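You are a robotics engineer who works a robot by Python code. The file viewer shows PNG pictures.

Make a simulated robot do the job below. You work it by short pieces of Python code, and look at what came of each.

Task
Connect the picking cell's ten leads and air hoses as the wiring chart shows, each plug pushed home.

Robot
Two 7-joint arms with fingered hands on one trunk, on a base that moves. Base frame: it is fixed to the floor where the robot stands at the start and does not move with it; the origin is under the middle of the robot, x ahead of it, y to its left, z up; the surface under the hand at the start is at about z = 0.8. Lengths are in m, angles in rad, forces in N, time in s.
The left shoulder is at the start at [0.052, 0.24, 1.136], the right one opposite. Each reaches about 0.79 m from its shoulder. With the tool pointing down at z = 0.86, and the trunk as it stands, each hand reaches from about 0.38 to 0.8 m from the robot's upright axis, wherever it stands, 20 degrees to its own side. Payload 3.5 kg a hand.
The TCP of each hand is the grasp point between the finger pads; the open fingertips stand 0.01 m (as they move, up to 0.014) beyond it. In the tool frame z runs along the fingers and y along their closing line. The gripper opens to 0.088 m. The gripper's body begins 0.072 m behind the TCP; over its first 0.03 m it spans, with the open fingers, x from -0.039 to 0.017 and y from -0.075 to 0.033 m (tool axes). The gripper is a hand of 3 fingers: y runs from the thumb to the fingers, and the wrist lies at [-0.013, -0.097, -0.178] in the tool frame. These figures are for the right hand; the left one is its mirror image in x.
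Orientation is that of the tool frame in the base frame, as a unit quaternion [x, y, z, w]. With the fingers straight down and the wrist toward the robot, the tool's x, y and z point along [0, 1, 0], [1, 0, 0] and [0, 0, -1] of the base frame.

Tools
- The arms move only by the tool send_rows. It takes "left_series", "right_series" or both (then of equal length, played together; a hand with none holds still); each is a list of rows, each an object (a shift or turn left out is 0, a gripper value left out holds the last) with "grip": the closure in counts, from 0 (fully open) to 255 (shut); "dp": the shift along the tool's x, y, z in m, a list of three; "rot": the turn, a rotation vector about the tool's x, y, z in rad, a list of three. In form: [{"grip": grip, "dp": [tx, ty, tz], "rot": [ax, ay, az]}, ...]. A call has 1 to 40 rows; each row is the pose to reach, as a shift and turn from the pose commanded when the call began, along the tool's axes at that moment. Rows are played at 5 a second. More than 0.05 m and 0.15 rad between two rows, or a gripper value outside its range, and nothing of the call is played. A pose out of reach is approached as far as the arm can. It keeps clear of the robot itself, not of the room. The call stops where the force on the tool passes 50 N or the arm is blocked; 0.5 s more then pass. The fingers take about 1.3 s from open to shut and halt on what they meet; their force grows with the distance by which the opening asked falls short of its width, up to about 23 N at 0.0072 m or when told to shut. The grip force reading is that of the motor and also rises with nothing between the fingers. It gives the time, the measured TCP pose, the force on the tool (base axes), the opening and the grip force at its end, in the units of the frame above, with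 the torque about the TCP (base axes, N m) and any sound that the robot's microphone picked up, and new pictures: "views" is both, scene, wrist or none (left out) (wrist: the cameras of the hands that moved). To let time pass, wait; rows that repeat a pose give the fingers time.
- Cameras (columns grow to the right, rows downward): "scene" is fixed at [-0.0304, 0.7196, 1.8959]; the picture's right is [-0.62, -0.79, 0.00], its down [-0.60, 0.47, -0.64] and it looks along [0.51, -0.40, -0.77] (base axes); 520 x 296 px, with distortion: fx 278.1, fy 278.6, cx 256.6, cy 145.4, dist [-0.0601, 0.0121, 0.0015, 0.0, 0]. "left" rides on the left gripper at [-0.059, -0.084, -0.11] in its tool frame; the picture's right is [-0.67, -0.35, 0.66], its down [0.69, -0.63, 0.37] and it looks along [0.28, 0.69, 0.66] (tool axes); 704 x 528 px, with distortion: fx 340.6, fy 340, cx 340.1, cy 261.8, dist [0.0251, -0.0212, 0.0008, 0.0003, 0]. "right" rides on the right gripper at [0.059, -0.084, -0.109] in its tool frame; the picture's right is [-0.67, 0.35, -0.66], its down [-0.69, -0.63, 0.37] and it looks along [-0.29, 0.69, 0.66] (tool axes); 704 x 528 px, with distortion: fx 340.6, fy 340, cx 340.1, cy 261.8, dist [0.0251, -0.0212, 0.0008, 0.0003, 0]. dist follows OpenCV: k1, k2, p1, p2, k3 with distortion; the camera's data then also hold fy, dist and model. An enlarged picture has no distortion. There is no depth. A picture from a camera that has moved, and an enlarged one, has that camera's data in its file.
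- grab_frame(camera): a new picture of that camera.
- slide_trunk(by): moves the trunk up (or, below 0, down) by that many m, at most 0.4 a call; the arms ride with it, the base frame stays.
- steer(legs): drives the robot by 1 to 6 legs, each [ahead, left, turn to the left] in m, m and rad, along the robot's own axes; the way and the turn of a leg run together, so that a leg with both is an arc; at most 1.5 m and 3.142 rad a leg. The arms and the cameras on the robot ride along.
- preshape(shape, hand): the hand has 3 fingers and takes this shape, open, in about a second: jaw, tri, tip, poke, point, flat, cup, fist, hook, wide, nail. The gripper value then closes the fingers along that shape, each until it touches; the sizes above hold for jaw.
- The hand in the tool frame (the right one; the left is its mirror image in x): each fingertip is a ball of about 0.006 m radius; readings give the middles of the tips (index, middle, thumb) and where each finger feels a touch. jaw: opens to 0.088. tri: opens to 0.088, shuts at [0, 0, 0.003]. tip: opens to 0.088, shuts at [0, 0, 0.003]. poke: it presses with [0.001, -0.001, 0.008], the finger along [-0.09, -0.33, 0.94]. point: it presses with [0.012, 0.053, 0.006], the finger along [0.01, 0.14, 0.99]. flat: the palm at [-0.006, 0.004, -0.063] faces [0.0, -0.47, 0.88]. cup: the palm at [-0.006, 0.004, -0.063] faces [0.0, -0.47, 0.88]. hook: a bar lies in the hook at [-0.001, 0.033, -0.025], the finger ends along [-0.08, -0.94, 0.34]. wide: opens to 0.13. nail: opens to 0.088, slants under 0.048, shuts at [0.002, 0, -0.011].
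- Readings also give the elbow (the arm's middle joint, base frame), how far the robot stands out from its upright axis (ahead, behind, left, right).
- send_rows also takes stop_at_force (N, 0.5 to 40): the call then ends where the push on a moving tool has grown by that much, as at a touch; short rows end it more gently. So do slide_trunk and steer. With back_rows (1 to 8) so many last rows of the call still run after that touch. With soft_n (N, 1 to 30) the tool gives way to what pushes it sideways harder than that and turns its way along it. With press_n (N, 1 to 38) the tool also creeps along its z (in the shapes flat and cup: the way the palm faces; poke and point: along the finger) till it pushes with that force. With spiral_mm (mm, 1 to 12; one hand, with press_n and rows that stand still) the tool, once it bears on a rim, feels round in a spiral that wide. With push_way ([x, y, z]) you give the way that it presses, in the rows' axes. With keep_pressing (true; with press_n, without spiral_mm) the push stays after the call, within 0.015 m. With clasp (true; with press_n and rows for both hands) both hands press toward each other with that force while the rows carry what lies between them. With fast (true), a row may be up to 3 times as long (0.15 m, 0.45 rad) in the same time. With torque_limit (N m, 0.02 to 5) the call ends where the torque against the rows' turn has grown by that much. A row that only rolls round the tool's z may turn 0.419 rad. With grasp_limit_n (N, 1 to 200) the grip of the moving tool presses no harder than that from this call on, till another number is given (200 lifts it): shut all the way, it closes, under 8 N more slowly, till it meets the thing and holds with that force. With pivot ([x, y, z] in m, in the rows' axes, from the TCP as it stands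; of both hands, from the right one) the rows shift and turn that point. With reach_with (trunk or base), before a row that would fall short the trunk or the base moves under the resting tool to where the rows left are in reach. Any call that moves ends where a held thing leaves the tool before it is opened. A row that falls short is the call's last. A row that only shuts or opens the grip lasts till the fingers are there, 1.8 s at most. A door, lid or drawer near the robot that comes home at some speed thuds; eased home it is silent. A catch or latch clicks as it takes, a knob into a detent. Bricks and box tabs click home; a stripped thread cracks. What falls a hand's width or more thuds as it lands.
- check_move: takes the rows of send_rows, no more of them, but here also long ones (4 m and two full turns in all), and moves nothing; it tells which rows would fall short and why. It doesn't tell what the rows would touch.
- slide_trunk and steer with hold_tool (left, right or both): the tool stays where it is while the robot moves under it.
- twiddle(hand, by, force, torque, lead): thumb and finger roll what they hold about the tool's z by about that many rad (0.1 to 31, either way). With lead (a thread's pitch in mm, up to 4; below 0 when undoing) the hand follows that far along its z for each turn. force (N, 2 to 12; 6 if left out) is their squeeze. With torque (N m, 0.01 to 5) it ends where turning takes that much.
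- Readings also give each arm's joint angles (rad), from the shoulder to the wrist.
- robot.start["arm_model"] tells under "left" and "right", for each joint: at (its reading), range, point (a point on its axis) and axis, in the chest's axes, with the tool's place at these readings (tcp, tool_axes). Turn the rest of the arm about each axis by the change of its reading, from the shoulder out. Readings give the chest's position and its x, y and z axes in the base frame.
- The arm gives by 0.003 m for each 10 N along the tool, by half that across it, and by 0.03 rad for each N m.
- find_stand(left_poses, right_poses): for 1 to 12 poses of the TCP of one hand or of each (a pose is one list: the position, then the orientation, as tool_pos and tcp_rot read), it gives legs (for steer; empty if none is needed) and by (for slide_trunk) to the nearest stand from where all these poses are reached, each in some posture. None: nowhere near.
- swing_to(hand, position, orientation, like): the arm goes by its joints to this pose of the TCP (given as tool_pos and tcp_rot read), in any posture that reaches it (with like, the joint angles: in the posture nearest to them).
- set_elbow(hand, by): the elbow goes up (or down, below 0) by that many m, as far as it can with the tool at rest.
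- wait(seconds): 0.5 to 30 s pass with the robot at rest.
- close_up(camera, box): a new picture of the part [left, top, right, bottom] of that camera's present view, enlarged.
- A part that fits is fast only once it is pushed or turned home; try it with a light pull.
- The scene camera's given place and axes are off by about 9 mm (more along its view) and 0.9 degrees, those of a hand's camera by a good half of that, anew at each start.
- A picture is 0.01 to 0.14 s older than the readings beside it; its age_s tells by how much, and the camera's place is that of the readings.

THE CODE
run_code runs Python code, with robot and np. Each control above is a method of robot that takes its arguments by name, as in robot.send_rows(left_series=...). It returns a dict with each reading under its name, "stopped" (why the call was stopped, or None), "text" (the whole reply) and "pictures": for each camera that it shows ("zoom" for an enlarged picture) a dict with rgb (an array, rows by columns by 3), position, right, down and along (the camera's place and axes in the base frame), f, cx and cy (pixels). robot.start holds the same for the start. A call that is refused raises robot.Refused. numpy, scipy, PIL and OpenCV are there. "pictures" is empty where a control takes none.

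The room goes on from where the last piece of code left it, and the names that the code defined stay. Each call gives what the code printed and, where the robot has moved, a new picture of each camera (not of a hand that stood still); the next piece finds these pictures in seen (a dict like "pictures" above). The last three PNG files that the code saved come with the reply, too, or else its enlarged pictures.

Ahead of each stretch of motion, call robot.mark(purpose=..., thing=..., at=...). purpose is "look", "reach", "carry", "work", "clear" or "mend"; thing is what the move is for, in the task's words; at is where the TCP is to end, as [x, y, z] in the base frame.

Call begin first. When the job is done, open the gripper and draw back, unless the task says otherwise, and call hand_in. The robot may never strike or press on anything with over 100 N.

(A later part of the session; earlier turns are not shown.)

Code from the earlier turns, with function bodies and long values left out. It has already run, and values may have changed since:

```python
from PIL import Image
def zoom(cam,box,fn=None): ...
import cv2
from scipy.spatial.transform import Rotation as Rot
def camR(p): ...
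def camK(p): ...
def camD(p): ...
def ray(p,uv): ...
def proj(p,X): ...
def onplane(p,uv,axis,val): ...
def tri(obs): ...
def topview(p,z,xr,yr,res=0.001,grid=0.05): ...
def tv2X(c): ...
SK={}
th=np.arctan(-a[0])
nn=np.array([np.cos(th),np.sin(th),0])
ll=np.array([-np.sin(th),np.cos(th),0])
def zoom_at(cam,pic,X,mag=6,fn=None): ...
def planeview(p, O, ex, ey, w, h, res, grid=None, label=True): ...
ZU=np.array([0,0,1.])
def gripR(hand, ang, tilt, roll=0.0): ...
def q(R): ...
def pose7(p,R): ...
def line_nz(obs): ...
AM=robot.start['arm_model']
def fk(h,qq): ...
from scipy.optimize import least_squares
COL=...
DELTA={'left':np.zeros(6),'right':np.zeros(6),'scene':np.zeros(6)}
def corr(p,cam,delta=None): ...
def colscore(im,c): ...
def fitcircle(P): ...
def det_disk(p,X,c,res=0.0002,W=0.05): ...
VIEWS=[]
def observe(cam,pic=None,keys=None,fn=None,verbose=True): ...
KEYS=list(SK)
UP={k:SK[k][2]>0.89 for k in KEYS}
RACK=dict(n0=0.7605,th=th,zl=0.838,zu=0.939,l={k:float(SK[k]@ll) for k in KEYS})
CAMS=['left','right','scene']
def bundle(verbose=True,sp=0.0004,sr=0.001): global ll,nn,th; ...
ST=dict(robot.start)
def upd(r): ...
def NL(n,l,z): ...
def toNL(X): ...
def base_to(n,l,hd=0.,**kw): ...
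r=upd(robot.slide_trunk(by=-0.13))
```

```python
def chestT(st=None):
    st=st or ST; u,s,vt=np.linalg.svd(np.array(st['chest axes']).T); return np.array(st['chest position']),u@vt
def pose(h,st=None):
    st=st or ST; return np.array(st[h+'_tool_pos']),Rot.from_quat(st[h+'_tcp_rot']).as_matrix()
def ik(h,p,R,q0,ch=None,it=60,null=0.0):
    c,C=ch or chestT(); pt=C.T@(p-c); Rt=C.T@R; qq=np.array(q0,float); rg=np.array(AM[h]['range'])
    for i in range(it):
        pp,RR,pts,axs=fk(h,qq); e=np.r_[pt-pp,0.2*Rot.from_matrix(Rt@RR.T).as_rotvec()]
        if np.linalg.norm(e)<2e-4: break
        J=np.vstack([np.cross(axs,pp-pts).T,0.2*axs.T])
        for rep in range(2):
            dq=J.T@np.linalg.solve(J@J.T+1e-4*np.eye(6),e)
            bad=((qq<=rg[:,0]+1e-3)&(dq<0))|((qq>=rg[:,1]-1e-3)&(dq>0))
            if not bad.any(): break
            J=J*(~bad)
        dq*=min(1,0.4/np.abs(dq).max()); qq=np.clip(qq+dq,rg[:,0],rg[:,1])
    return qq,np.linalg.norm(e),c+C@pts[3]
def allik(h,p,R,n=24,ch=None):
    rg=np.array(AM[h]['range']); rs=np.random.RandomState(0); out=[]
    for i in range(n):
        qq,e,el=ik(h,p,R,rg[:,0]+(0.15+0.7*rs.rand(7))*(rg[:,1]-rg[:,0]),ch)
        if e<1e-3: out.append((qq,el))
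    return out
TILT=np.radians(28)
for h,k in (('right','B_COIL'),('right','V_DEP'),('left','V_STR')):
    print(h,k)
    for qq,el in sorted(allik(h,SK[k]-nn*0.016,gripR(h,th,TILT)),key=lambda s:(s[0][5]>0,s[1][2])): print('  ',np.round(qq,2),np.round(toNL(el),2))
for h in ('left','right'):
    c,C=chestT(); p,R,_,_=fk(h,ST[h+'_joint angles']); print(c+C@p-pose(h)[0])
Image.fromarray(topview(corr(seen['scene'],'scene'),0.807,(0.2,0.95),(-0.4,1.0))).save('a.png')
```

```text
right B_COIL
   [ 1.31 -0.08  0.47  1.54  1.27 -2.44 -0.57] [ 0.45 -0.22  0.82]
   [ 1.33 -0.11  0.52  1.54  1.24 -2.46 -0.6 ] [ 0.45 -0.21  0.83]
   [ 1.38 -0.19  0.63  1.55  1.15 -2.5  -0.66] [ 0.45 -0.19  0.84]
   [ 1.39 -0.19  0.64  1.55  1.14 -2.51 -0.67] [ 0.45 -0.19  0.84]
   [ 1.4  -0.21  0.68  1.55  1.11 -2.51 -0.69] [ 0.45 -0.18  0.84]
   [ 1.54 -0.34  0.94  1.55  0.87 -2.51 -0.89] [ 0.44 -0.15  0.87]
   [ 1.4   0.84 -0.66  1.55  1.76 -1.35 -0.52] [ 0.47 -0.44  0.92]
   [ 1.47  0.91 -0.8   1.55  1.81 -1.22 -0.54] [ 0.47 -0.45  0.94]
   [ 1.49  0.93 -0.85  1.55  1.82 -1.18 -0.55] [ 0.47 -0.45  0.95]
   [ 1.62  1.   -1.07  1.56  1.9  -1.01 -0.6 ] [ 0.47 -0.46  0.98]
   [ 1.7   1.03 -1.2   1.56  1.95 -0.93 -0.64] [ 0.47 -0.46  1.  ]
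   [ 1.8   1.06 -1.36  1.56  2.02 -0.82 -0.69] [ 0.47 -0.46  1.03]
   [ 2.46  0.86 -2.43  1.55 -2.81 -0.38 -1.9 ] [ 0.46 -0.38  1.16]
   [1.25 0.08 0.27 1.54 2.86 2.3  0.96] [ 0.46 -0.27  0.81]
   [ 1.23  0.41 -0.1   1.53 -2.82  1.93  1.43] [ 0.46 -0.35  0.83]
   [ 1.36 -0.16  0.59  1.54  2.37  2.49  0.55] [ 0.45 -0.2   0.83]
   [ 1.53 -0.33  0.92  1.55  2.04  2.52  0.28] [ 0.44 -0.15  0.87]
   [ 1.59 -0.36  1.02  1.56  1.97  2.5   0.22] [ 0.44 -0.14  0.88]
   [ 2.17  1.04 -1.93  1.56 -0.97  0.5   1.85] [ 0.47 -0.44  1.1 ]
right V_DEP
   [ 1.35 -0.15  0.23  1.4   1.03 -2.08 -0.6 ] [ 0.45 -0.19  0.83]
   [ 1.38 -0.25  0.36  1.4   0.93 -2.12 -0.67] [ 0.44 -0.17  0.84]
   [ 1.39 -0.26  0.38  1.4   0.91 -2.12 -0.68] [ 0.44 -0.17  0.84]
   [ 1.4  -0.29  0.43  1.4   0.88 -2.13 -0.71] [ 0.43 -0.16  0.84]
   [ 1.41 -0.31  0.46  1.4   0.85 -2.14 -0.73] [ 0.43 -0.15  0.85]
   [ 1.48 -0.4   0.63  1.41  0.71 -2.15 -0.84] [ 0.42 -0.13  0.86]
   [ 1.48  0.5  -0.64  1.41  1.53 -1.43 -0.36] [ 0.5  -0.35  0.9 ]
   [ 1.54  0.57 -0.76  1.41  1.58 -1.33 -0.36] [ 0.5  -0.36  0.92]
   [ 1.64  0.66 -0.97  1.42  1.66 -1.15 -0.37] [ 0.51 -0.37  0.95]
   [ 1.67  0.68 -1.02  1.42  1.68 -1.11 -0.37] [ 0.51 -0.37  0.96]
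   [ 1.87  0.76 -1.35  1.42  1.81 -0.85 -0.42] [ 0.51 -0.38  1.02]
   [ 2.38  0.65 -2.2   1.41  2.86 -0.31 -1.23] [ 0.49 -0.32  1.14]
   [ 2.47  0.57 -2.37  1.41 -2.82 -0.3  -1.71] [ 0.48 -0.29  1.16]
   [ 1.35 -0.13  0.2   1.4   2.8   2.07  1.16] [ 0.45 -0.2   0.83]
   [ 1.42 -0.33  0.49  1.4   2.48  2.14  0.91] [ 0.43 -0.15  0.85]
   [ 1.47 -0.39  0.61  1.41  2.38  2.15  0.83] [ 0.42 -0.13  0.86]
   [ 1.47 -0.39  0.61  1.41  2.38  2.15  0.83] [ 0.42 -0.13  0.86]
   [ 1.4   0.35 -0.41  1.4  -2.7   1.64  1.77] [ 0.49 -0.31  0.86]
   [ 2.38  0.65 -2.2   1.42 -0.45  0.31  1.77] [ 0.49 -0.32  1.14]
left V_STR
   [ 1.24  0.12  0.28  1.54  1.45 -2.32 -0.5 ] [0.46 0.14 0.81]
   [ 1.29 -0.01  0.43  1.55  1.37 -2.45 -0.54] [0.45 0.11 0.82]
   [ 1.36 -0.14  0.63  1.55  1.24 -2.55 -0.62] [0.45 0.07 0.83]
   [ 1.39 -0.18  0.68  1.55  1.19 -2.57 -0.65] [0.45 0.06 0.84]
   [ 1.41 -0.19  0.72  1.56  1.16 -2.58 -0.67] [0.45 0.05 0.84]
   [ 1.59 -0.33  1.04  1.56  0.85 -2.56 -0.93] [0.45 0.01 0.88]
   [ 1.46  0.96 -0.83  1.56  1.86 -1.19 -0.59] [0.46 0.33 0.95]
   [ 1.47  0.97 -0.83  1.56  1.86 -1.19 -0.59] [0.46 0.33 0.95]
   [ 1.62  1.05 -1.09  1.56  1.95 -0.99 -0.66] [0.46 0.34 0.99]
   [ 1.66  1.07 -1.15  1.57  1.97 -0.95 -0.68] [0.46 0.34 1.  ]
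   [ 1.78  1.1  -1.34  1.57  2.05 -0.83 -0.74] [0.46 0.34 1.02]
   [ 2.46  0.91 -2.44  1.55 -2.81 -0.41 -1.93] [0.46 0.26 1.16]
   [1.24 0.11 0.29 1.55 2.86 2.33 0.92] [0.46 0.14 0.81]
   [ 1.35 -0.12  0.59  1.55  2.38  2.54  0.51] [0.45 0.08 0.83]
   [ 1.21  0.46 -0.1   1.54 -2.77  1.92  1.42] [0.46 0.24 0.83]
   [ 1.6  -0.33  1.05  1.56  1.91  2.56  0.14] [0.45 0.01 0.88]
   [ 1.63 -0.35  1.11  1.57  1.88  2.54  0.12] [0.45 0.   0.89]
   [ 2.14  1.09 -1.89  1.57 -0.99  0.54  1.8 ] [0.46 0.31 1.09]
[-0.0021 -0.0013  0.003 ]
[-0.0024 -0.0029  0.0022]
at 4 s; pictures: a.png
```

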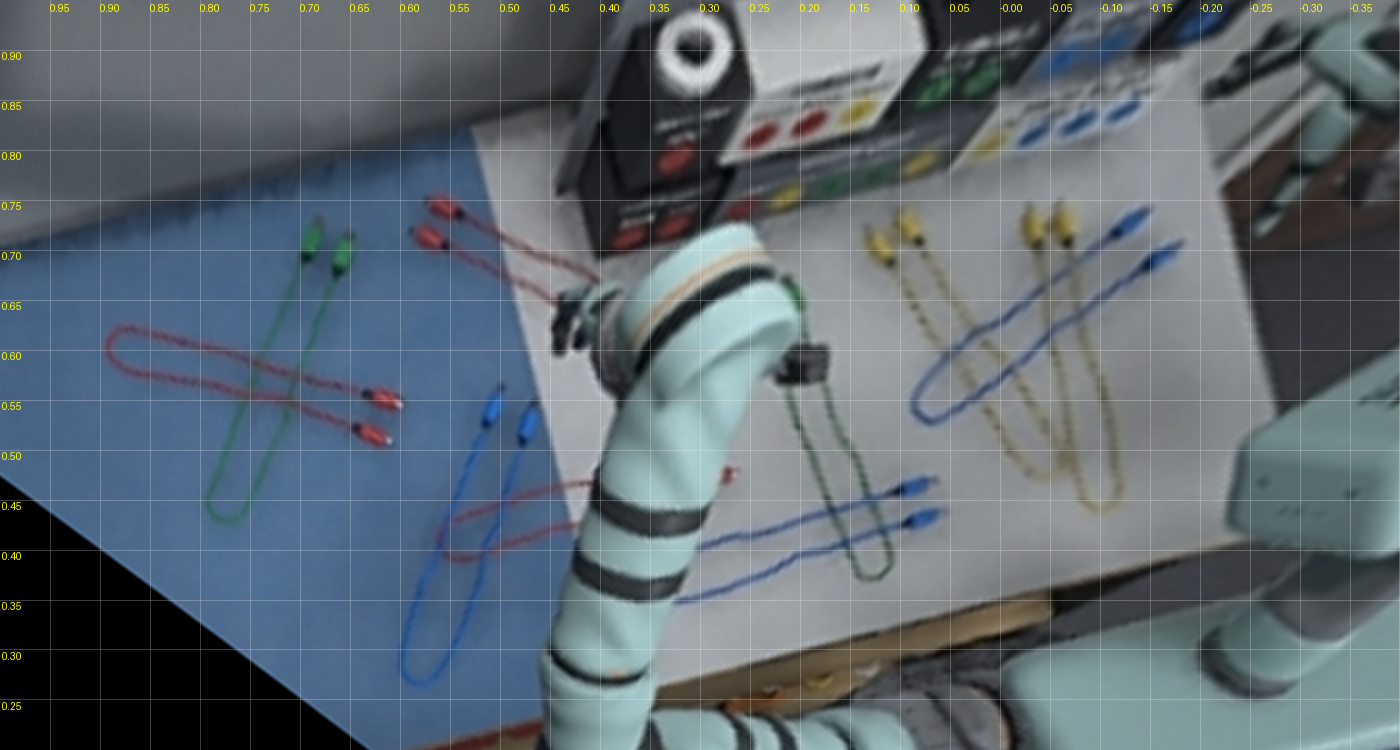

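```python
from scipy.spatial import ConvexHull
PIN={'r':(0.0055,0.0095),'y':(0.0035,0.012),'b':(0.008,0.014),'g':(0.012,0.012)}
BL=0.026; BR=0.007; GW=0.014; GH=0.014
_t=np.linspace(0,2*np.pi,40,endpoint=False)
def ring(x,r): return np.stack([np.full_like(_t,x),r*np.cos(_t),r*np.sin(_t)],1)
def rect(x,w,h): return np.array([[x,w/2,h/2],[x,-w/2,h/2],[x,-w/2,-h/2],[x,w/2,-h/2]])
def body_pts(c,L=None,r=None):
    L=L or BL; r=r or BR; ch=0.0006
    if c=='g': return np.vstack([rect(s*(L/2-a),GW-2*b,GH-2*d) for s in(1,-1) for a,b,d in((0,ch,ch),(ch,0,ch),(ch,ch,0))])
    return np.vstack([ring(L/2,r-ch),ring(L/2-ch,r),ring(-L/2+ch,r),ring(-L/2,r-ch)])
def pin_pts(c):
    d,l=PIN[c]
    if c=='g': return np.vstack([rect(BL/2,d,0.008),rect(BL/2+l,d,0.008)])
    return np.vstack([ring(BL/2,d/2),ring(BL/2+l-d*0.3,d/2),ring(BL/2+l-d*0.08,d/3),ring(BL/2+l,d/10)])
def boot_pts(): return np.vstack([ring(-BL/2,0.0045),ring(-BL/2-0.010,0.003)])
def plugR(yaw,pitch=0.,roll=0.): return Rot.from_euler('ZYX',[yaw,-pitch,roll]).as_matrix()
def hull2(p,P):
    uv=proj(p,P); h=ConvexHull(uv); return uv[h.vertices],h.equations
def contour_for(p,c,X,R,margin=0.004,thr=None):
    s=cv2.GaussianBlur(colscore(p['rgb'],c),(0,0),1.0); V,_=hull2(p,X+body_pts(c)@R.T)
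    ppm=p['f']/np.linalg.norm(X-p['position'])
    m0=np.zeros(s.shape,np.uint8); cv2.fillConvexPoly(m0,V.round().astype(np.int32),1)
    k=int(margin*ppm)|1; m1=cv2.dilate(m0,cv2.getStructuringElement(cv2.MORPH_ELLIPSE,(2*k+1,2*k+1)))
    if m0.sum()<30: return None
    hi=np.percentile(s[m0>0],85); ro=s[(m1>0)&(m0==0)]; lo=max(np.percentile(ro,35),0) if len(ro) else 0
    if hi-lo<15: return None
    t=lo+(thr or 0.33)*(hi-lo); m=((s>t)&(m1>0)).astype(np.uint8)
    n,lab,st,ce=cv2.connectedComponentsWithStats(m); out=[]
    inner=cv2.erode(m1,np.ones((5,5),np.uint8),borderValue=0)
    for i in range(1,n):
        a=(lab==i); ov=(a&(m0>0)).sum()
        if ov<0.3*a.sum() or ov<(0.002*ppm)**2: continue
        for cs in cv2.findContours(a.astype(np.uint8),cv2.RETR_EXTERNAL,cv2.CHAIN_APPROX_NONE)[0]:
            P=cs[:,0]; P=P[inner[P[:,1],P[:,0]]>0]; out.append(P.astype(float))
    if not out: return None
    P=np.vstack(out); return P[::max(1,len(P)//250)],ppm
def sdist(p,c,X,R,P,**kw):
    V,E=hull2(p,X+body_pts(c,**kw)@R.T); return (P@E[:,:2].T+E[:,2]).max(1)+0.5
def fit_plug(pics,c,X0,ypr,sig=(0.01,0.01,0.0003,0.3,0.02,0.02),Rs=None,rounds=2,margin=0.006,thr=None):
    # sig: priors on shift (along Rs axes) and yaw,pitch,roll
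    Rs=np.eye(3) if Rs is None else Rs; x=np.zeros(6); sig=np.array(sig)
    def get(x): return X0+Rs@x[:3],plugR(*(np.array(ypr)+x[3:]))
    for rd in range(rounds):
        X,R=get(x); cs=[contour_for(p,c,X,R,margin if rd==0 else 0.003,thr) for p in pics]
        for sc in ((2.0,0.8) if rd==0 else (0.6,0.3)):
            def res(x):
                X,R=get(x); o=[x/sig]
                for p,cc in zip(pics,cs):
                    if cc is None: continue
                    d=sdist(p,c,X,R,cc[0])/cc[1]*1000; s=sc+0.5*1000/cc[1]
                    e=np.where(d>0,np.sqrt(2*np.log1p((d/(2*s))**2/2))*2,-np.sqrt((d/s)**2/(1+(d/s)**2)))
                    o.append(e*np.sqrt(40/max(len(d),60)))
                return np.concatenate(o)
            r=least_squares(res,x,x_scale=[1e-3]*3+[.03]*3,diff_step=None,max_nfev=40); x=r.x
    X,R=get(x); return X,np.array(ypr)+x[3:],cs
def overlay(p,c,X,R,size=400,span=0.07,cs=None,extra=None):
    uv=proj(p,X)[0]; ppm=p['f']/np.linalg.norm(X-p['position']); k=size/(span*ppm)
    M=np.array([[k,0,size/2-k*uv[0]],[0,k,size/2-k*uv[1]]]); im=cv2.warpAffine(p['rgb'],M,(size,size),flags=cv2.INTER_CUBIC)
    im=(255*(im/255.)**0.75).astype(np.uint8); f=lambda V:((V*k+M[:,2])*16).round().astype(np.int32)
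    for P,col in ((body_pts(c),(255,255,255)),(pin_pts(c),(0,255,255)),(boot_pts(),(255,0,255))):
        V,_=hull2(p,X+P@R.T); cv2.polylines(im,[f(V)],True,col,1,cv2.LINE_AA,4)
    if cs is not None:
        for v in f(cs[0][::2]): cv2.circle(im,(int(v[0]//16),int(v[1]//16)),1,(255,128,0),-1)
    for e in (extra or []):
        v=f(proj(p,e))[0]; cv2.drawMarker(im,(int(v[0]//16),int(v[1]//16)),(0,255,0),cv2.MARKER_CROSS,10,1)
    return im
def sheet(ims,fn,n=3):
    ims=list(ims)
    n=min(n,len(ims))
    while len(ims)%n: ims.append(np.zeros_like(ims[0]))
    Image.fromarray(np.vstack([np.hstack(ims[i:i+n]) for i in range(0,len(ims),n)])).save(fn)
def look(cam,X,span=0.085):
    pic=corr(robot.grab_frame(camera=cam)['pictures'][cam],cam); H,W=pic['rgb'].shape[:2]
    uv=proj(pic,X)[0]
    if not(5<uv[0]<W-5 and 5<uv[1]<H-5): return None
    mag=float(np.clip(H/(pic['f']*span/np.linalg.norm(X-pic['position'])),1,6))
    return corr(zoom_at(cam,pic,X,mag),cam)
ims=[]
for nm,c,x,y,a in (('Y1a','y',0.705,0.122,33),('Y1b','y',0.725,0.093,33),('B2a','b',0.461,0.093,-75),('R3a','r',0.50,0.29,-75)):
    X0=np.array([x,y,0.809]); pics=[p for p in (look(cm,X0) for cm in ('scene','right','left')) if p is not None]
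    X,ypr,cs=fit_plug(pics,c,X0,(np.radians(a),0,0),sig=(0.01,0.01,0.005,0.3,0.02,0.02),rounds=3)
    print(nm,X,toNL(X),np.degrees(ypr))
    ims+=[overlay(p,c,X,plugR(*ypr),cs=cc) for p,cc in zip(pics,cs)]
sheet(ims,'a.png')
```

```text
Y1a [0.6971 0.1218 0.8104] [ 0.7056 -0.0541  0.8104] [34.9473 -0.2059 -0.0496]
Y1b [0.7169 0.0939 0.81  ] [ 0.7179 -0.086   0.81  ] [35.3524 -0.1629  0.1055]
B2a [0.4576 0.0897 0.8146] [ 0.4656 -0.026   0.8146] [-73.4951  -0.1713  -0.1652]
R3a [0.5029 0.2939 0.807 ] [0.5598 0.1606 0.807 ] [-73.5096   0.0621  -0.0094]
at 4 s; pictures: a.png
```

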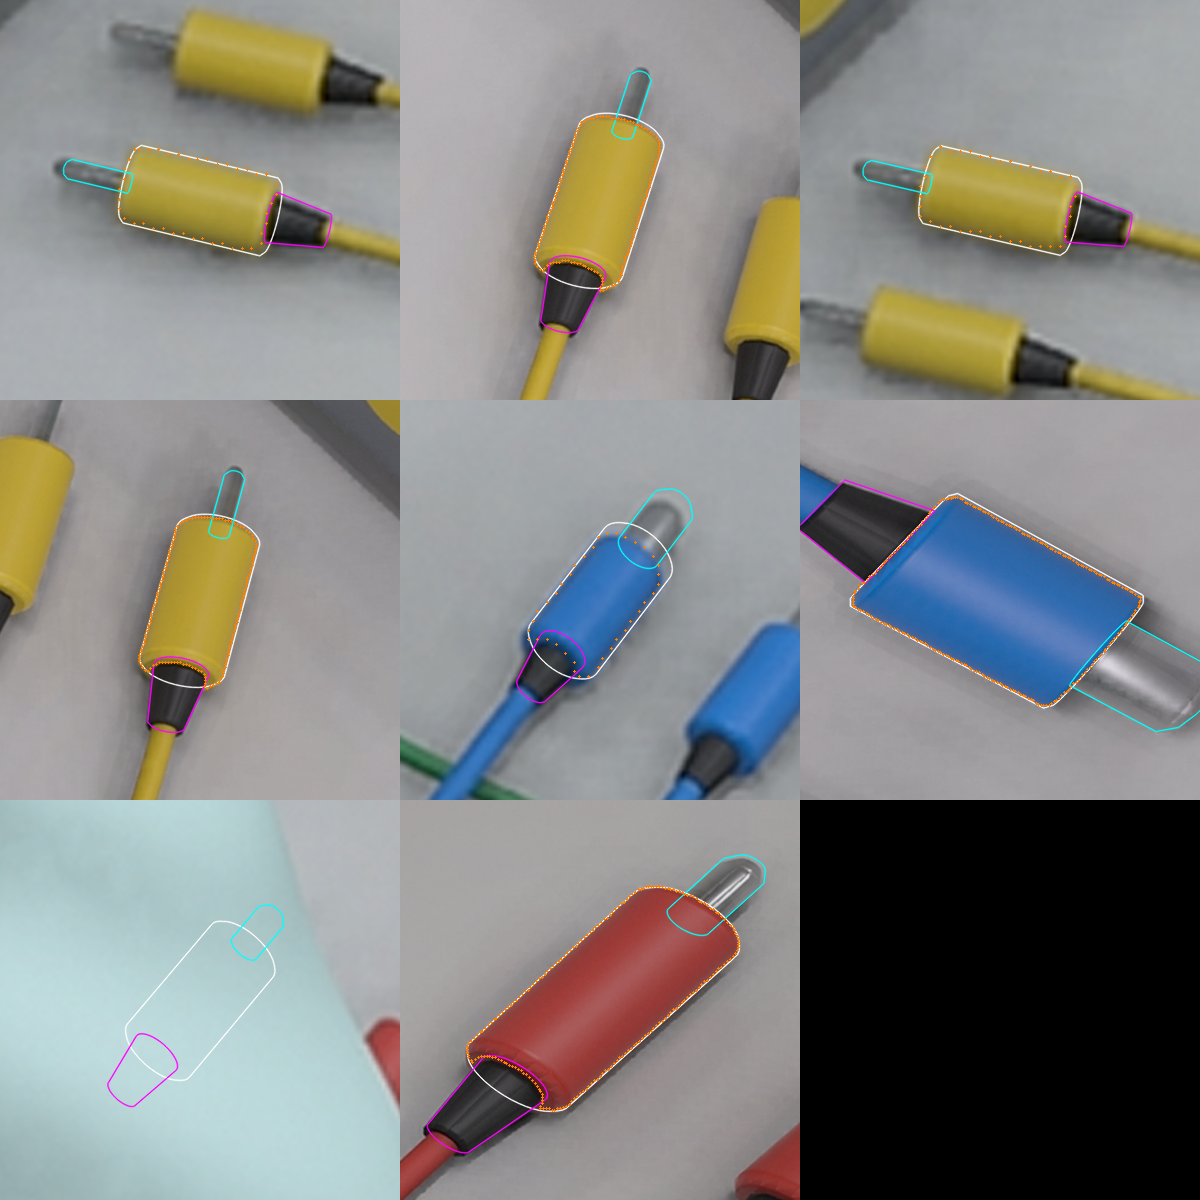

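```python
from scipy.interpolate import CubicSpline, PchipInterpolator
from scipy.spatial.transform import Slerp
CMD={}   # last commanded pose when known
def cur(h): return CMD.get(h) or pose(h)
def curve(start,wps,v=0.042,w=0.13,blend=0.5):
    P=[start[0]]+[np.array(a[0],float) for a in wps]; Rs=[start[1]]+[a[1] for a in wps]
    segs=[max(np.linalg.norm(P[i+1]-P[i])/v,Rot.from_matrix(Rs[i].T@Rs[i+1]).magnitude()/w,1e-3) for i in range(len(P)-1)]
    t=np.r_[0,np.cumsum(segs)]; sl=Slerp(t,Rot.from_matrix(Rs)); P=np.array(P)
    def lin(s): return np.array([np.interp(s,t,P[:,k]) for k in range(3)])
    def f(s):
        s=float(np.clip(s,0,t[-1]))
        for i in range(1,len(P)-1):
            d=blend*min(np.linalg.norm(P[i]-P[i-1]),np.linalg.norm(P[i+1]-P[i]))
            if d<1e-5: continue
            a=t[i]-segs[i-1]*d/np.linalg.norm(P[i]-P[i-1]); b=t[i]+segs[i]*d/np.linalg.norm(P[i+1]-P[i])
            if a<s<b:
                u=(s-a)/(b-a); return (1-u)**2*lin(a)+2*u*(1-u)*P[i]+u*u*lin(b),sl(s).as_matrix()
        return lin(s),sl(s).as_matrix()
    return f,t[-1]
def ease(N,ramp=3):
    k=np.arange(N)+0.5; vv=np.minimum(1,np.minimum(k/ramp+0.1,(N-k)/ramp+0.05)); return np.cumsum(vv)/vv.sum()
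def plan(h,wps,grip=None,N=None,gspan=(0,1),g0=None,**kw):
    st=cur(h); f,T=curve(st,wps,**kw); n=N or max(2,int(np.ceil(T)))
    while True:
        ps=[f(s*T) for s in ease(n)]; al=[st]+ps
        ok=all(np.linalg.norm(b[0]-a[0])<min(0.049,kw.get('v',0.042)*1.15) and Rot.from_matrix(a[1].T@b[1]).magnitude()<0.147 for a,b in zip(al,al[1:]))
        if ok or N: break
        n+=1
    rows=[]
    for i,(p,R) in enumerate(ps):
        r={'dp':[float(x) for x in st[1].T@(p-st[0])],'rot':[float(x) for x in Rot.from_matrix(st[1].T@R).as_rotvec()]}
        if grip is not None:
            ga=GRIP[h] if g0 is None else g0; u=np.clip(((i+1)/n-gspan[0])/(gspan[1]-gspan[0]),0,1); r['grip']=float(ga+(grip-ga)*u)
        rows.append(r)
    return rows,ps
GRIP={'left':0,'right':0}
def brief(r,h):
    p,R=pose(h,r)
    print(h,'t',r['clock'],'stop',r['stopped'],'NL',toNL(p),'F',np.round(toNL(r[h+'_ft_force']),1),'w',r[h+'_width'],'gf',r[h+'_gripper_force'],'elbow',np.round(toNL(r[h+'_elbow']),2),'q',np.round(r[h+'_joint angles'],2))
    std=('clock','left_','right_','trunk travel','robot x','stands out','chest')
    for ln in r['text'].split('\n'):
        if not ln.startswith(std) or any(s in ln.split(':')[0] for s in('touch','feel','mean','sound')): print('   >',ln)
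LOG=[]
def send(series,ends=None,**kw):
    r=upd(robot.send_rows(**{h+'_series':rows for h,rows in series.items()},**kw)); LOG.append(r)
    for h,rows in series.items():
        g=[x['grip'] for x in rows if 'grip' in x]
        if g: GRIP[h]=g[-1]
        CMD.pop(h,None); brief(r,h)
        if ends and h in ends:
            p,R=pose(h); print('   err',np.round(toNL(p-ends[h][0])*1000,1),np.round(toNL(Rot.from_matrix(R@ends[h][1].T).as_rotvec())*1000,1))
    return r
def go(h,wps,grip=None,hold=0,check=False,opts={},**kw):
    rows,ps=plan(h,wps,grip,**kw); rows+= [dict(rows[-1]) for _ in range(hold)]
    if check: print(len(rows),'rows;',robot.check_move(**{h+'_series':rows[:40]})['text']); return ps
    return send({h:rows},{h:ps[-1]},**opts)
def simulate(h,ps,q0=None):
    qq=np.array(q0 if q0 is not None else ST[h+'_joint angles']); 
    for p,R in ps:
        qq,e,el=ik(h,p,R,qq)
    return qq,e,toNL(el)
def grasp_pose(h,X,yaw,tilt=TILT,rho=np.radians(3),back=0.006):
    R=gripR(h,yaw,tilt,rho if h=='right' else -rho); a=np.array([np.cos(yaw),np.sin(yaw),0])
    sx=1 if h=='right' else -1
    dz=-(R@np.array([0.005*sx,0.016,0.003]))[2]-0.0005
    return X-a*back+ZU*dz,R
X1=np.array([0.7169,0.0939,0.810]); yaw1=np.radians(35.3)
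pg,Rg=grasp_pose('right',X1,yaw1); print(pg-X1)
hov=pg+ZU*0.04-nn*0.012
ps=go('right',[(hov+ZU*0.08-nn*0.06,Rg),(hov,Rg)],grip=194,check=True); print(simulate('right',ps))
```

```text
[-0.0049 -0.0035  0.0037]
19 rows; every row is in reach
right fingertips at the last pose, as now bent (base frame): [[0.67, 0.125, 0.851], [0.68, 0.133, 0.857], [0.73, 0.047, 0.849]]
(array([ 1.5854,  0.8503, -0.9373,  1.5199,  2.1287, -1.1975, -0.8696]), np.float64(1.6613845735468887e-06), array([ 0.4873, -0.4273,  0.9591]))
at 4 s; pictures: scene
```

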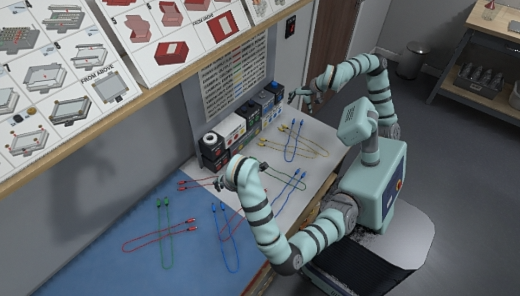

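```python
robot.mark(purpose='reach',thing='yellow lead plug',at=[float(v) for v in pg])
r=go('right',[(hov+ZU*0.08-nn*0.06,Rg),(hov,Rg)],grip=194,gspan=(0.1,0.8)); print(r['text'])
observe('right',fn='b.png'); bundle()
pics=[look(cm,X1) for cm in ('scene','right')]
X,ypr,cs=fit_plug(pics,'y',X1,(yaw1,0,0),sig=(0.01,0.01,0.005,0.3,0.02,0.02),rounds=3); print(X,np.degrees(ypr))
sheet([overlay(p,'y',X,plugR(*ypr),cs=cc) for p,cc in zip(pics,cs)],'a.png')
zp=look('scene',pose('right')[0]+ZU*0.04,0.25); Image.fromarray(zp['rgb']).resize((1040,592),Image.BICUBIC).save('c.png')
```

```text
right t 9.0 stop None NL [ 0.7021 -0.088   0.8534] F [-0.6 -0.4 -0.3] w 0.0214 gf 0.0 elbow [ 0.49 -0.42  0.92] q [ 1.49  0.78 -0.74  1.54  2.05 -1.36 -0.77]
   > right joints allow a turn about the tool's z of: [2.967, -3.491]
   err [ 1.8  0.2 -0.3] [4.8 1.6 1.3]
clock: 9.0
left_tool_pos: [0.3742, 0.5052, 1.1281]
left_tcp_rot: [0.611, 0.786, -0.075, -0.058]
left_ft_force: [-0.3, 0.2, 0.4]
left_ft_torque: [-0.02, 0.0, -0.03]
left_width: 0.0878
left_gripper_force: 0.1
left_shape: jaw
left_fingertips: [[-0.0045, 0.0495, 0.0018], [0.0094, 0.0495, 0.0023], [-0.0008, -0.0497, 0.0012]]
left_joint angles: [-0.11, 1.929, 1.377, 1.452, 2.897, -2.667, 1.368]
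left_elbow: [0.1285, 0.4921, 1.097]
right_tool_pos: [0.7021, 0.0881, 0.8534]
right_tcp_rot: [-0.288, 0.926, 0.1, 0.222]
right_ft_force: [-0.5, -0.5, -0.3]
right_ft_torque: [0.02, -0.01, 0.02]
right_width: 0.0214
right_gripper_force: 0.0
right_shape: jaw
right_fingertips: [[0.0051, 0.0161, 0.0031], [-0.0083, 0.0177, 0.003], [-0.0004, -0.0167, 0.0022]]
right_joint angles: [1.492, 0.784, -0.738, 1.545, 2.051, -1.363, -0.77]
right_elbow: [0.5783, -0.2876, 0.9249]
right joints allow a turn about the tool's z of: [2.967, -3.491]
trunk travel left (down, up): [-0.088, 0.367]
robot x, y, heading: [0.0918, -0.0477, 0.255]
stands out: [0.647, 0.261, 0.576, 0.427]
chest position: [0.1696, -0.024, 0.9895]
chest axes: [[0.9061, 0.2303, -0.3549], [-0.2468, 0.9691, -0.0011], [0.3437, 0.0886, 0.9349]]
right V_GRIP [14.45 14.5 ] 0.053 [9.48 3.04]
left [ 1.41 -1.47  4.4   3.96 -1.53  3.95] sd [1.6 1.5 1.8 2.5 1.4 2.3]
right [ 1.26  0.41 -2.55  2.16 -6.24 -0.72] sd [1.6 0.9 1.6 2.2 1.7 2.3]
scene [ -0.56  -3.69   8.57   8.43   0.77 -10.72] sd [2.6 2.4 2.9 1.7 2.1 2.6]
rack [0.755  0.2488 0.8446 0.944 ] 14.257823106110871 sd [0.65 3.18 2.21 2.12 2.14]
rms [('l', 18, 0.04), ('r', 20, 0.07), ('s', 9, 0.11), ('l', 14, 0.05), ('r', 20, 0.06), ('l', 4, 0.07), ('r', 19, 0.05), ('s', 20, 0.13), ('r', 1, 0.01)]
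view shifts [0.23 0.92 1.19 0.83 1.22 1.35]
[0.7125 0.097  0.8142] [35.166   0.3227 -0.0746]
at 9 s; pictures: scene, right, b.png, a.png, c.png
```

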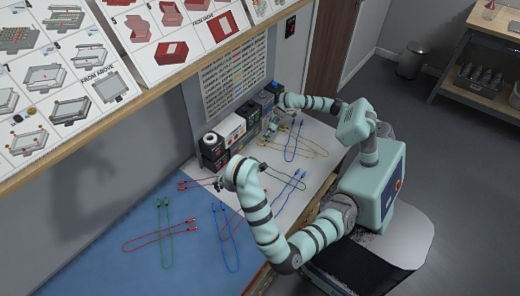

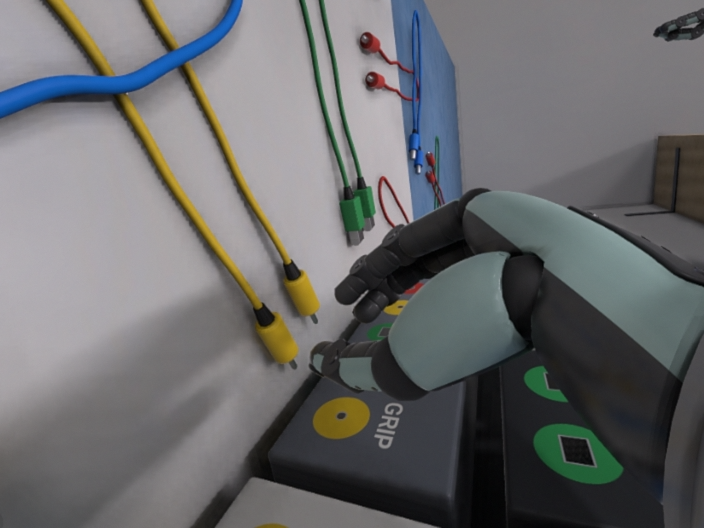

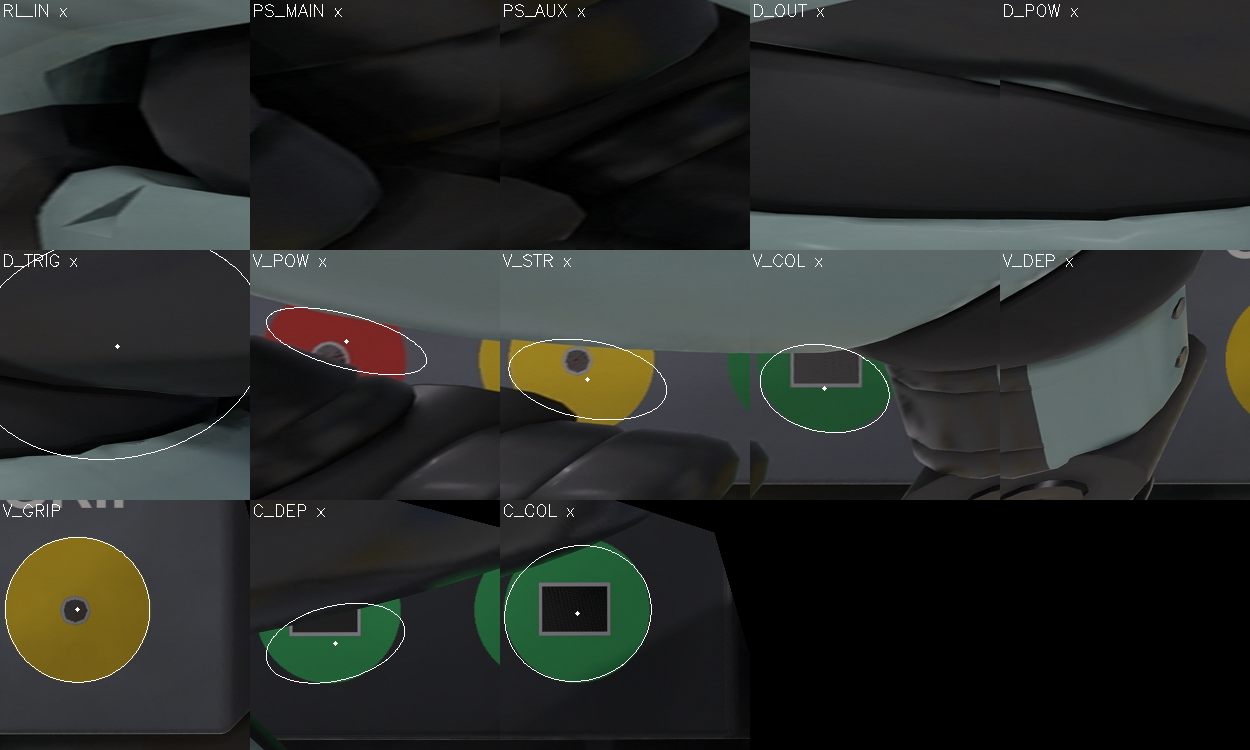

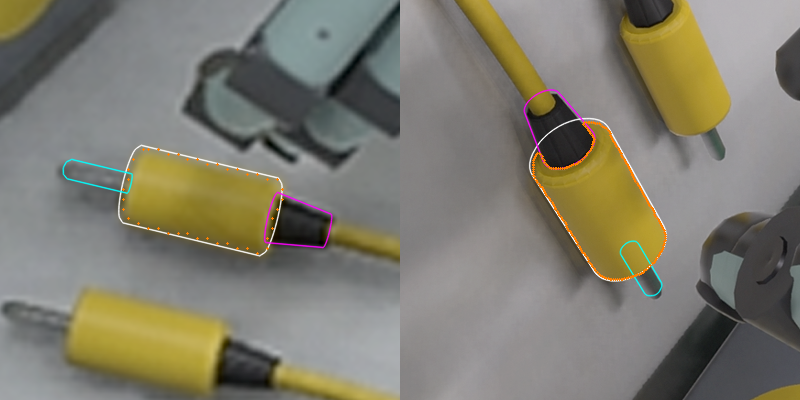

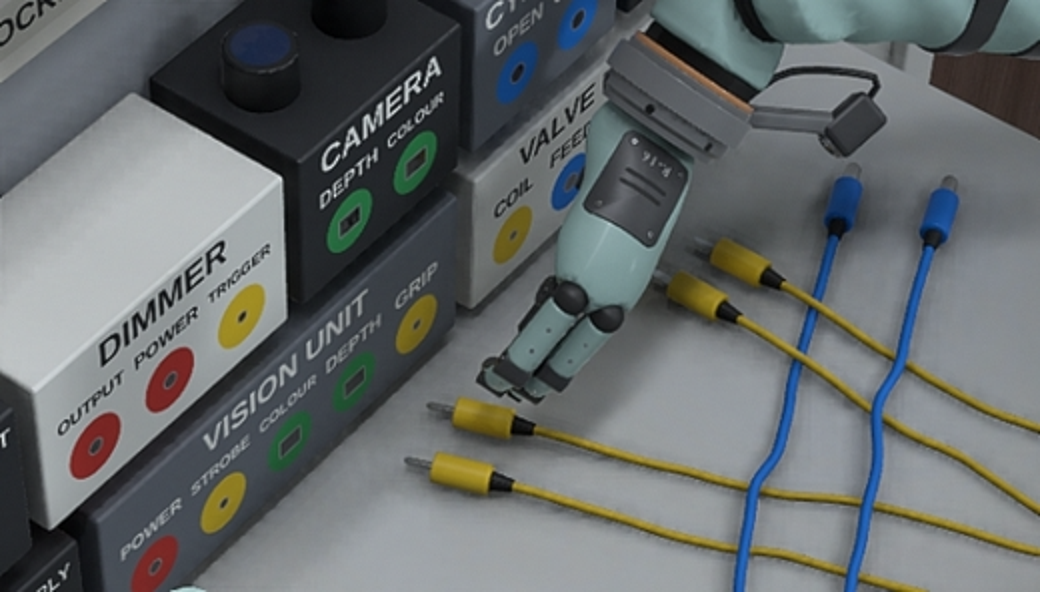

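```python
def tips(h,st=None):
    st=st or ST; p,R=pose(h,st); return p+np.array(st[h+'_fingertips'])@R.T
def draw_tips(p,h,size=700,span=0.08,X=None,plug=None):
    T=tips(h); X=T.mean(0) if X is None else X
    uv=proj(p,X)[0]; ppm=p['f']/np.linalg.norm(X-p['position']); k=size/(span*ppm)
    M=np.array([[k,0,size/2-k*uv[0]],[0,k,size/2-k*uv[1]]]); im=cv2.warpAffine(p['rgb'],M,(size,size),flags=cv2.INTER_CUBIC)
    im=(255*(im/255.)**0.6).astype(np.uint8); f=lambda V:((V*k+M[:,2])*16).round().astype(np.int32)
    for t in T:
        d=t-p['position']; d/=np.linalg.norm(d); e1=np.cross(d,ZU); e1/=np.linalg.norm(e1); e2=np.cross(d,e1)
        cv2.polylines(im,[f(proj(p,t+0.006*(np.outer(np.cos(_t),e1)+np.outer(np.sin(_t),e2))))],True,(0,255,0),1,cv2.LINE_AA,4)
    return im
zr=look('right',tips('right').mean(0),0.09); zs=look('scene',tips('right').mean(0),0.09)
zl=look('left',tips('left').mean(0),0.14)
sheet([draw_tips(zr,'right',500),draw_tips(zs,'right',500),draw_tips(zl,'left',500,0.15)],'a.png')
```

```text
at 9 s; pictures: a.png
```

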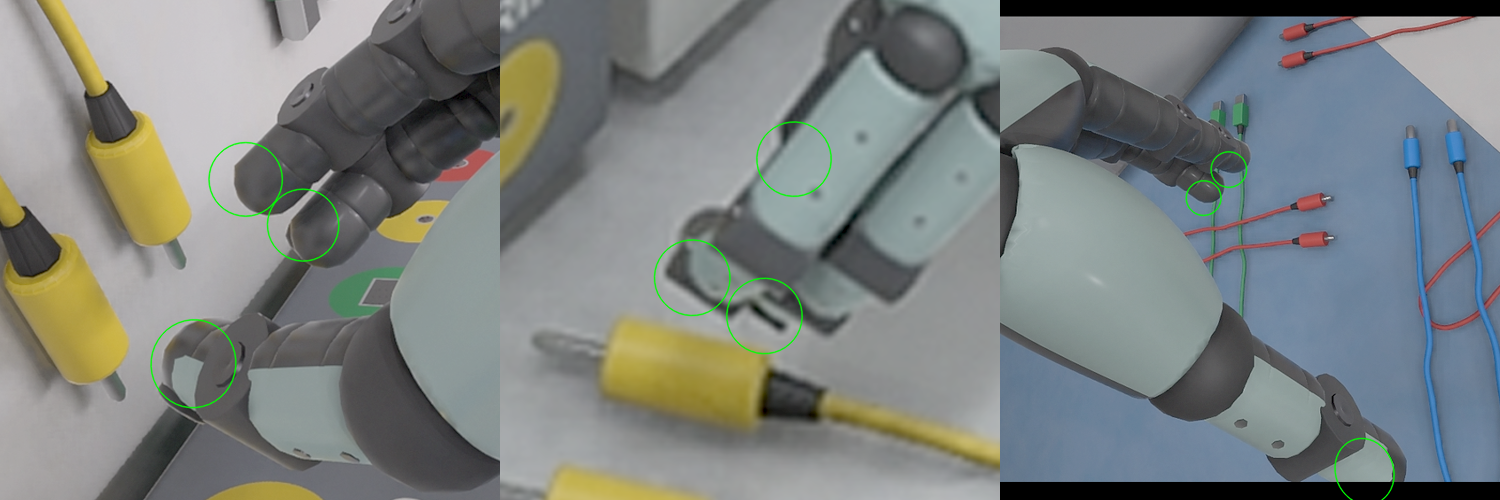

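```python
RD=0.0145
def det_arc(p,X,c,res=0.0002,W=0.052):
    im=planeview(p,X,-ll,ZU,W,W,res); s=cv2.GaussianBlur(colscore(im,c),(0,0),1.0); N=im.shape[0]
    yy,xx=np.mgrid[:N,:N]; rr=np.hypot(xx-N/2,yy-N/2)*res
    hi=np.percentile(s[rr<0.015],90); lo=np.percentile(s[rr>0.02],30); im=np.ascontiguousarray(im)
    if hi-lo<18: return None,im
    m=(s>(hi+lo)/2).astype(np.uint8); cs=cv2.findContours(m,cv2.RETR_LIST,cv2.CHAIN_APPROX_NONE)[0]
    if not cs: return None,im
    P=np.vstack([a[:,0] for a in cs]).astype(float); P=P[(P.min(1)>2)&(P.max(1)<N-3)]
    if len(P)<100: return None,im
    gy,gx=np.gradient(cv2.GaussianBlur(s,(0,0),2.0)); G=np.stack([gx,gy],-1)[P[:,1].astype(int),P[:,0].astype(int)]; G/=np.linalg.norm(G,axis=1,keepdims=True)+1e-9
    r=RD/res; C=P+G*r; C=C[np.hypot(*(C-N/2).T)*res<0.011]
    if len(C)<30: return None,im
    def inl(cc,r,tol):
        d=cc-P; dist=np.linalg.norm(d,axis=1); return (abs(dist-r)<tol)&((d*G).sum(1)/dist>0.96)
    cc=max(C[::3],key=lambda cc:inl(cc,r,2.5).sum())
    for tol in (3,2,1.5,1.3):
        I=inl(cc,r,tol)
        if I.sum()<110: return None,im
        cc,r=fitcircle(P[I])
    if abs(r*res-RD)>0.0009: return None,im
    # radial sub-pixel edges in bins
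    Q=P[I]-cc; an=np.arctan2(Q[:,1],Q[:,0]); pts=[]
    from scipy.ndimage import map_coordinates
    for b in range(24):
        a0=-np.pi+b*np.pi/12; sel=(an>=a0)&(an<a0+np.pi/12)
        if sel.sum()<12: continue
        aa=np.linspace(a0,a0+np.pi/12,9); rs=r+np.arange(-7,7.1,0.5)
        pr=map_coordinates(s,[cc[1]+np.outer(rs,np.sin(aa)),cc[0]+np.outer(rs,np.cos(aa))],order=1,mode='nearest').mean(1)
        a_,b_=pr[:4].mean(),pr[-4:].mean()
        if a_-b_<0.5*(hi-lo): continue
        re=rs[0]+0.5*(np.clip((pr-b_)/(a_-b_),0,1).sum()-0.5); am=a0+np.pi/24
        pts.append(cc+re*np.array([np.cos(am),np.sin(am)]))
    if len(pts)<7: return None,im
    pts=np.array(pts); cc,r=fitcircle(pts)
    for v in pts: cv2.circle(im,(int(round(v[0])),int(round(v[1]))),2,(255,255,255),-1)
    cv2.circle(im,(int(round(cc[0])),int(round(cc[1]))),2,(0,255,255),-1)
    f=lambda Q:X+np.outer((Q[:,0]+0.5-N/2)*res,-ll)+np.outer(-(Q[:,1]+0.5-N/2)*res,ZU)
    return dict(X=f(cc[None])[0],r=r*res,pts=f(pts)),im
def observe(cam,pic=None,keys=None,fn=None,verbose=True,store=True):
    pic=pic or robot.grab_frame(camera=cam)['pictures'][cam]
    pc=corr(pic,cam); H,W=pic['rgb'].shape[:2]; arcs={}; ims=[]; out={}
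    for k in (keys or SK):
        uv=proj(pc,SK[k])[0]
        if not(3<uv[0]<W-3 and 3<uv[1]<H-3): continue
        d=SK[k]-pc['position']; dist=np.linalg.norm(d)
        if d@nn/dist<0.25: continue
        mag=float(np.clip(H/(pic['f']*0.055/(d@pc['along'])),1,6))
        zp=corr(zoom_at(cam,pc,SK[k],mag),cam)
        o,im=det_arc(zp,SK[k],COL[k])
        if o is None: continue
        cv2.putText(im,k,(2,16),0,0.55,(255,255,255),1); ims.append(im)
        c=(o['pts']-zp['position'])@camR(zp).T; arcs[k]=c/np.linalg.norm(c,axis=1,keepdims=True); out[k]=o
        if verbose: print(cam,k,len(c),'r',round(o['r']*1000,2),'off l,z',np.round([(o['X']-SK[k])@ll*1000,(o['X']-SK[k])[2]*1000],2))
    if arcs and store: VIEWS.append(dict(cam=cam,pic={a:b for a,b in pic.items() if a!='rgb'},obs={},arcs=arcs))
    if fn and ims: sheet(ims,fn,5)
    return out
def bundle(verbose=True,sp=0.0005,sr=0.0015):
    global nn,ll,th,RD
    hv=[i for i,v in enumerate(VIEWS) if v['cam']!='scene']
    x0=np.r_[np.concatenate([DELTA[c] for c in CAMS]),RACK['n0'],RACK['th'],RACK['zl'],RACK['zu'],[RACK['l'][k] for k in KEYS],RD,np.concatenate([VIEWS[i].get('d',np.zeros(6)) for i in hv])]
    pre=[]
    for v in VIEWS:
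        A=v.get('arcs',{})
        pre.append((camR(v['pic']),np.array(v['pic']['position']),np.array([KEYS.index(k) for k in v['obs']],int),np.array(list(v['obs'].values())).reshape(-1,3),
           np.array([KEYS.index(k) for k in A for _ in A[k]],int),np.vstack(list(A.values())) if A else None))
    up=np.array([UP[k] for k in KEYS])
    def pts(x):
        n0,t,zl,zu=x[18:22]; n=np.array([np.cos(t),np.sin(t),0]); l=np.array([-np.sin(t),np.cos(t),0])
        return n0*n+x[22:42,None]*l+np.where(up,zu,zl)[:,None]*ZU,n
    def res(x,split=False):
        P,n=pts(x); out=[]; per=[]
        for i,v in enumerate(VIEWS):
            R,o,idx,u,ia,ua=pre[i]; ci=CAMS.index(v['cam']); d=x[6*ci:6*ci+6].copy()
            if i in hv: j=43+6*hv.index(i); d=d+x[j:j+6]
            Rd=Rot.from_rotvec(d[3:]).as_matrix()
            if len(idx):
                c=((P[idx]-o)@R.T-d[:3])@Rd; dist=np.linalg.norm(c,axis=1,keepdims=True)
                e=(c/dist-u)*dist; per.append(e.ravel()); out.append((e/(0.00008+0.00015*dist)).ravel())
            else:
                oc=o+R.T@d[:3]; D=ua@Rd.T@R; s=(x[18]-oc@n)/(D@n); Q=oc+D*s[:,None]
                e=np.linalg.norm(Q-P[ia],axis=1)-x[42]; per.append(e); out.append(e/(0.00008+0.0006*s))
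        if split: return per
        for ci in range(3):
            s=(0.003,0.006) if ci<2 else (0.007,0.011)
            out.append(x[6*ci:6*ci+3]/s[0]); out.append(x[6*ci+3:6*ci+6]/s[1])
        vv=x[43:].reshape(-1,6); out.append((vv[:,:3]/sp).ravel()); out.append((vv[:,3:]/sr).ravel())
        return np.concatenate(out)
    r=least_squares(res,x0,x_scale=1e-3,loss='soft_l1',f_scale=2.0,max_nfev=25); x=r.x
    for ci,c in enumerate(CAMS): DELTA[c]=x[6*ci:6*ci+6]
    for j,i in enumerate(hv): VIEWS[i]['d']=x[43+6*j:49+6*j]
    RACK.update(n0=x[18],th=x[19],zl=x[20],zu=x[21],l=dict(zip(KEYS,x[22:42]))); RD=x[42]
    th=x[19]; nn=np.array([np.cos(th),np.sin(th),0]); ll=np.array([-np.sin(th),np.cos(th),0])
    for k,p in zip(KEYS,pts(x)[0]): SK[k]=p
    if verbose:
        sd=np.sqrt(np.diag(np.linalg.pinv(r.jac.T@r.jac)))
        for ci,c in enumerate(CAMS): print(c,np.round(DELTA[c]*1000,2),'sd',np.round(sd[6*ci:6*ci+6]*1000,1))
        print('rack',x[18:22],round(np.degrees(th),2),'l(V_GRIP)',round(RACK['l']['V_GRIP'],4),'RD',round(RD,5),'sd',np.round(sd[18:23]*1000,2))
        print('rms',[(v['cam'][0],round(float(np.sqrt((e**2).mean()))*1000,2)) for v,e in zip(VIEWS,res(x,True))])
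        print('view shifts',np.round(np.abs(x[43:].reshape(-1,6)).max(0)*1000,2))
    return x
VIEWS.pop()
observe('right',fn='b.png'); observe('left'); x=bundle(); print(np.round(x[43:].reshape(-1,6)*1000,2))
zr=look('right',tips('right').mean(0),0.09); zs=look('scene',tips('right').mean(0),0.09)
sheet([draw_tips(zr,'right',500),draw_tips(zs,'right',500)],'a.png')
```

```text
right V_COL 10 r 14.2 off l,z [-1.54 -0.05]
right V_GRIP 24 r 14.28 off l,z [0.08 0.06]
right C_DEP 10 r 14.24 off l,z [-0.56 -1.5 ]
right C_COL 18 r 14.27 off l,z [ 0.24 -1.33]
left RL_IN 24 r 14.47 off l,z [0.14 0.67]
left PS_MAIN 24 r 14.48 off l,z [-0.07  0.92]
left PS_AUX 24 r 14.47 off l,z [0.04 0.99]
left V_POW 24 r 14.53 off l,z [0.22 0.95]
left [-0.31  0.42  3.76  3.76 -1.83  4.21] sd [1.4 1.2 1.8 2.1 1.4 2. ]
right [ 0.73 -0.5  -3.87  2.44 -5.82 -0.5 ] sd [1.6 0.8 1.5 2.1 1.3 1.8]
scene [ -1.95  -2.71   4.57   8.31   0.94 -10.4 ] sd [2.4 2.2 2.3 1.5 1.8 2.1]
rack [0.7555 0.2484 0.8439 0.9437] 14.23 l(V_GRIP) -0.0832 RD 0.01455 sd [0.59 2.6  2.12 2.06 1.9 ]
rms [('l', 0.02), ('r', 0.04), ('s', 0.06), ('l', 0.04), ('r', 0.03), ('l', 0.03), ('r', 0.03), ('s', 0.08), ('r', 0.03), ('l', 0.05)]
view shifts [0.35 0.96 1.34 1.4  1.7  1.34]
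[[ 0.18 -0.21 -0.15  1.24  0.36 -0.02]
 [ 0.16  0.64 -0.89 -0.55 -0.03 -1.34]
 [-0.35 -0.13  0.1   0.51 -0.61 -0.33]
 [-0.16  0.13  1.34 -1.04 -1.7   0.63]
 [-0.05  0.22  0.09 -0.8   0.4   0.2 ]
 [-0.11 -0.96  0.12  0.41  0.29  0.76]
 [ 0.14  0.01 -0.37  1.4   0.93 -0.16]
 [ 0.2   0.13  0.05 -0.66 -0.27  0.39]]
at 9 s; pictures: b.png, a.png
```

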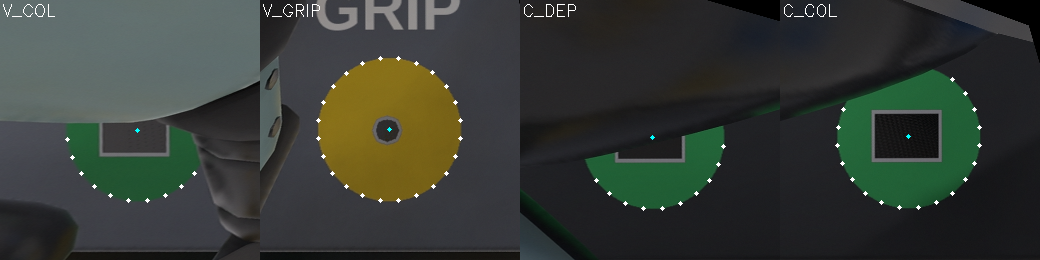

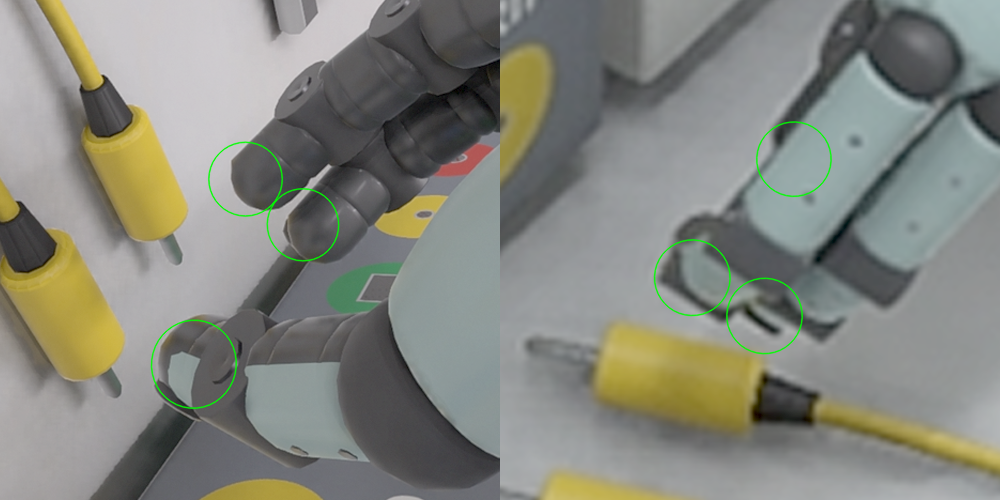

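```python
def corr_view(zp,cam):
    # same picture with the last view's own pose correction
    for v in VIEWS[::-1]:
        if v['cam']==cam:
            if np.allclose(v['pic']['position'],zp['raw']['position'],atol=1e-6) and 'd' in v: return corr(zp['raw'],cam,DELTA[cam]+v['d'])
            break
    return zp
pics=[look(cm,X) for cm in ('scene','right')]
X,ypr,cs=fit_plug(pics,'y',X,(yaw1,0,0),sig=(0.01,0.01,0.005,0.3,0.02,0.02),rounds=3); print(X,np.degrees(ypr))
X2,ypr2,cs2=fit_plug(pics[1:],'y',X,(yaw1,0,0),sig=(0.01,0.01,0.005,0.3,0.02,0.02),rounds=3); print(X2,np.degrees(ypr2))
sheet([overlay(p,'y',X,plugR(*ypr),cs=cc) for p,cc in zip(pics,cs)],'a.png')
```

```text
[0.7127 0.0979 0.8131] [35.9421 -0.3977  0.0012]
[0.7131 0.0995 0.8119] [35.3612  0.15   -0.0016]
at 9 s; pictures: a.png
```

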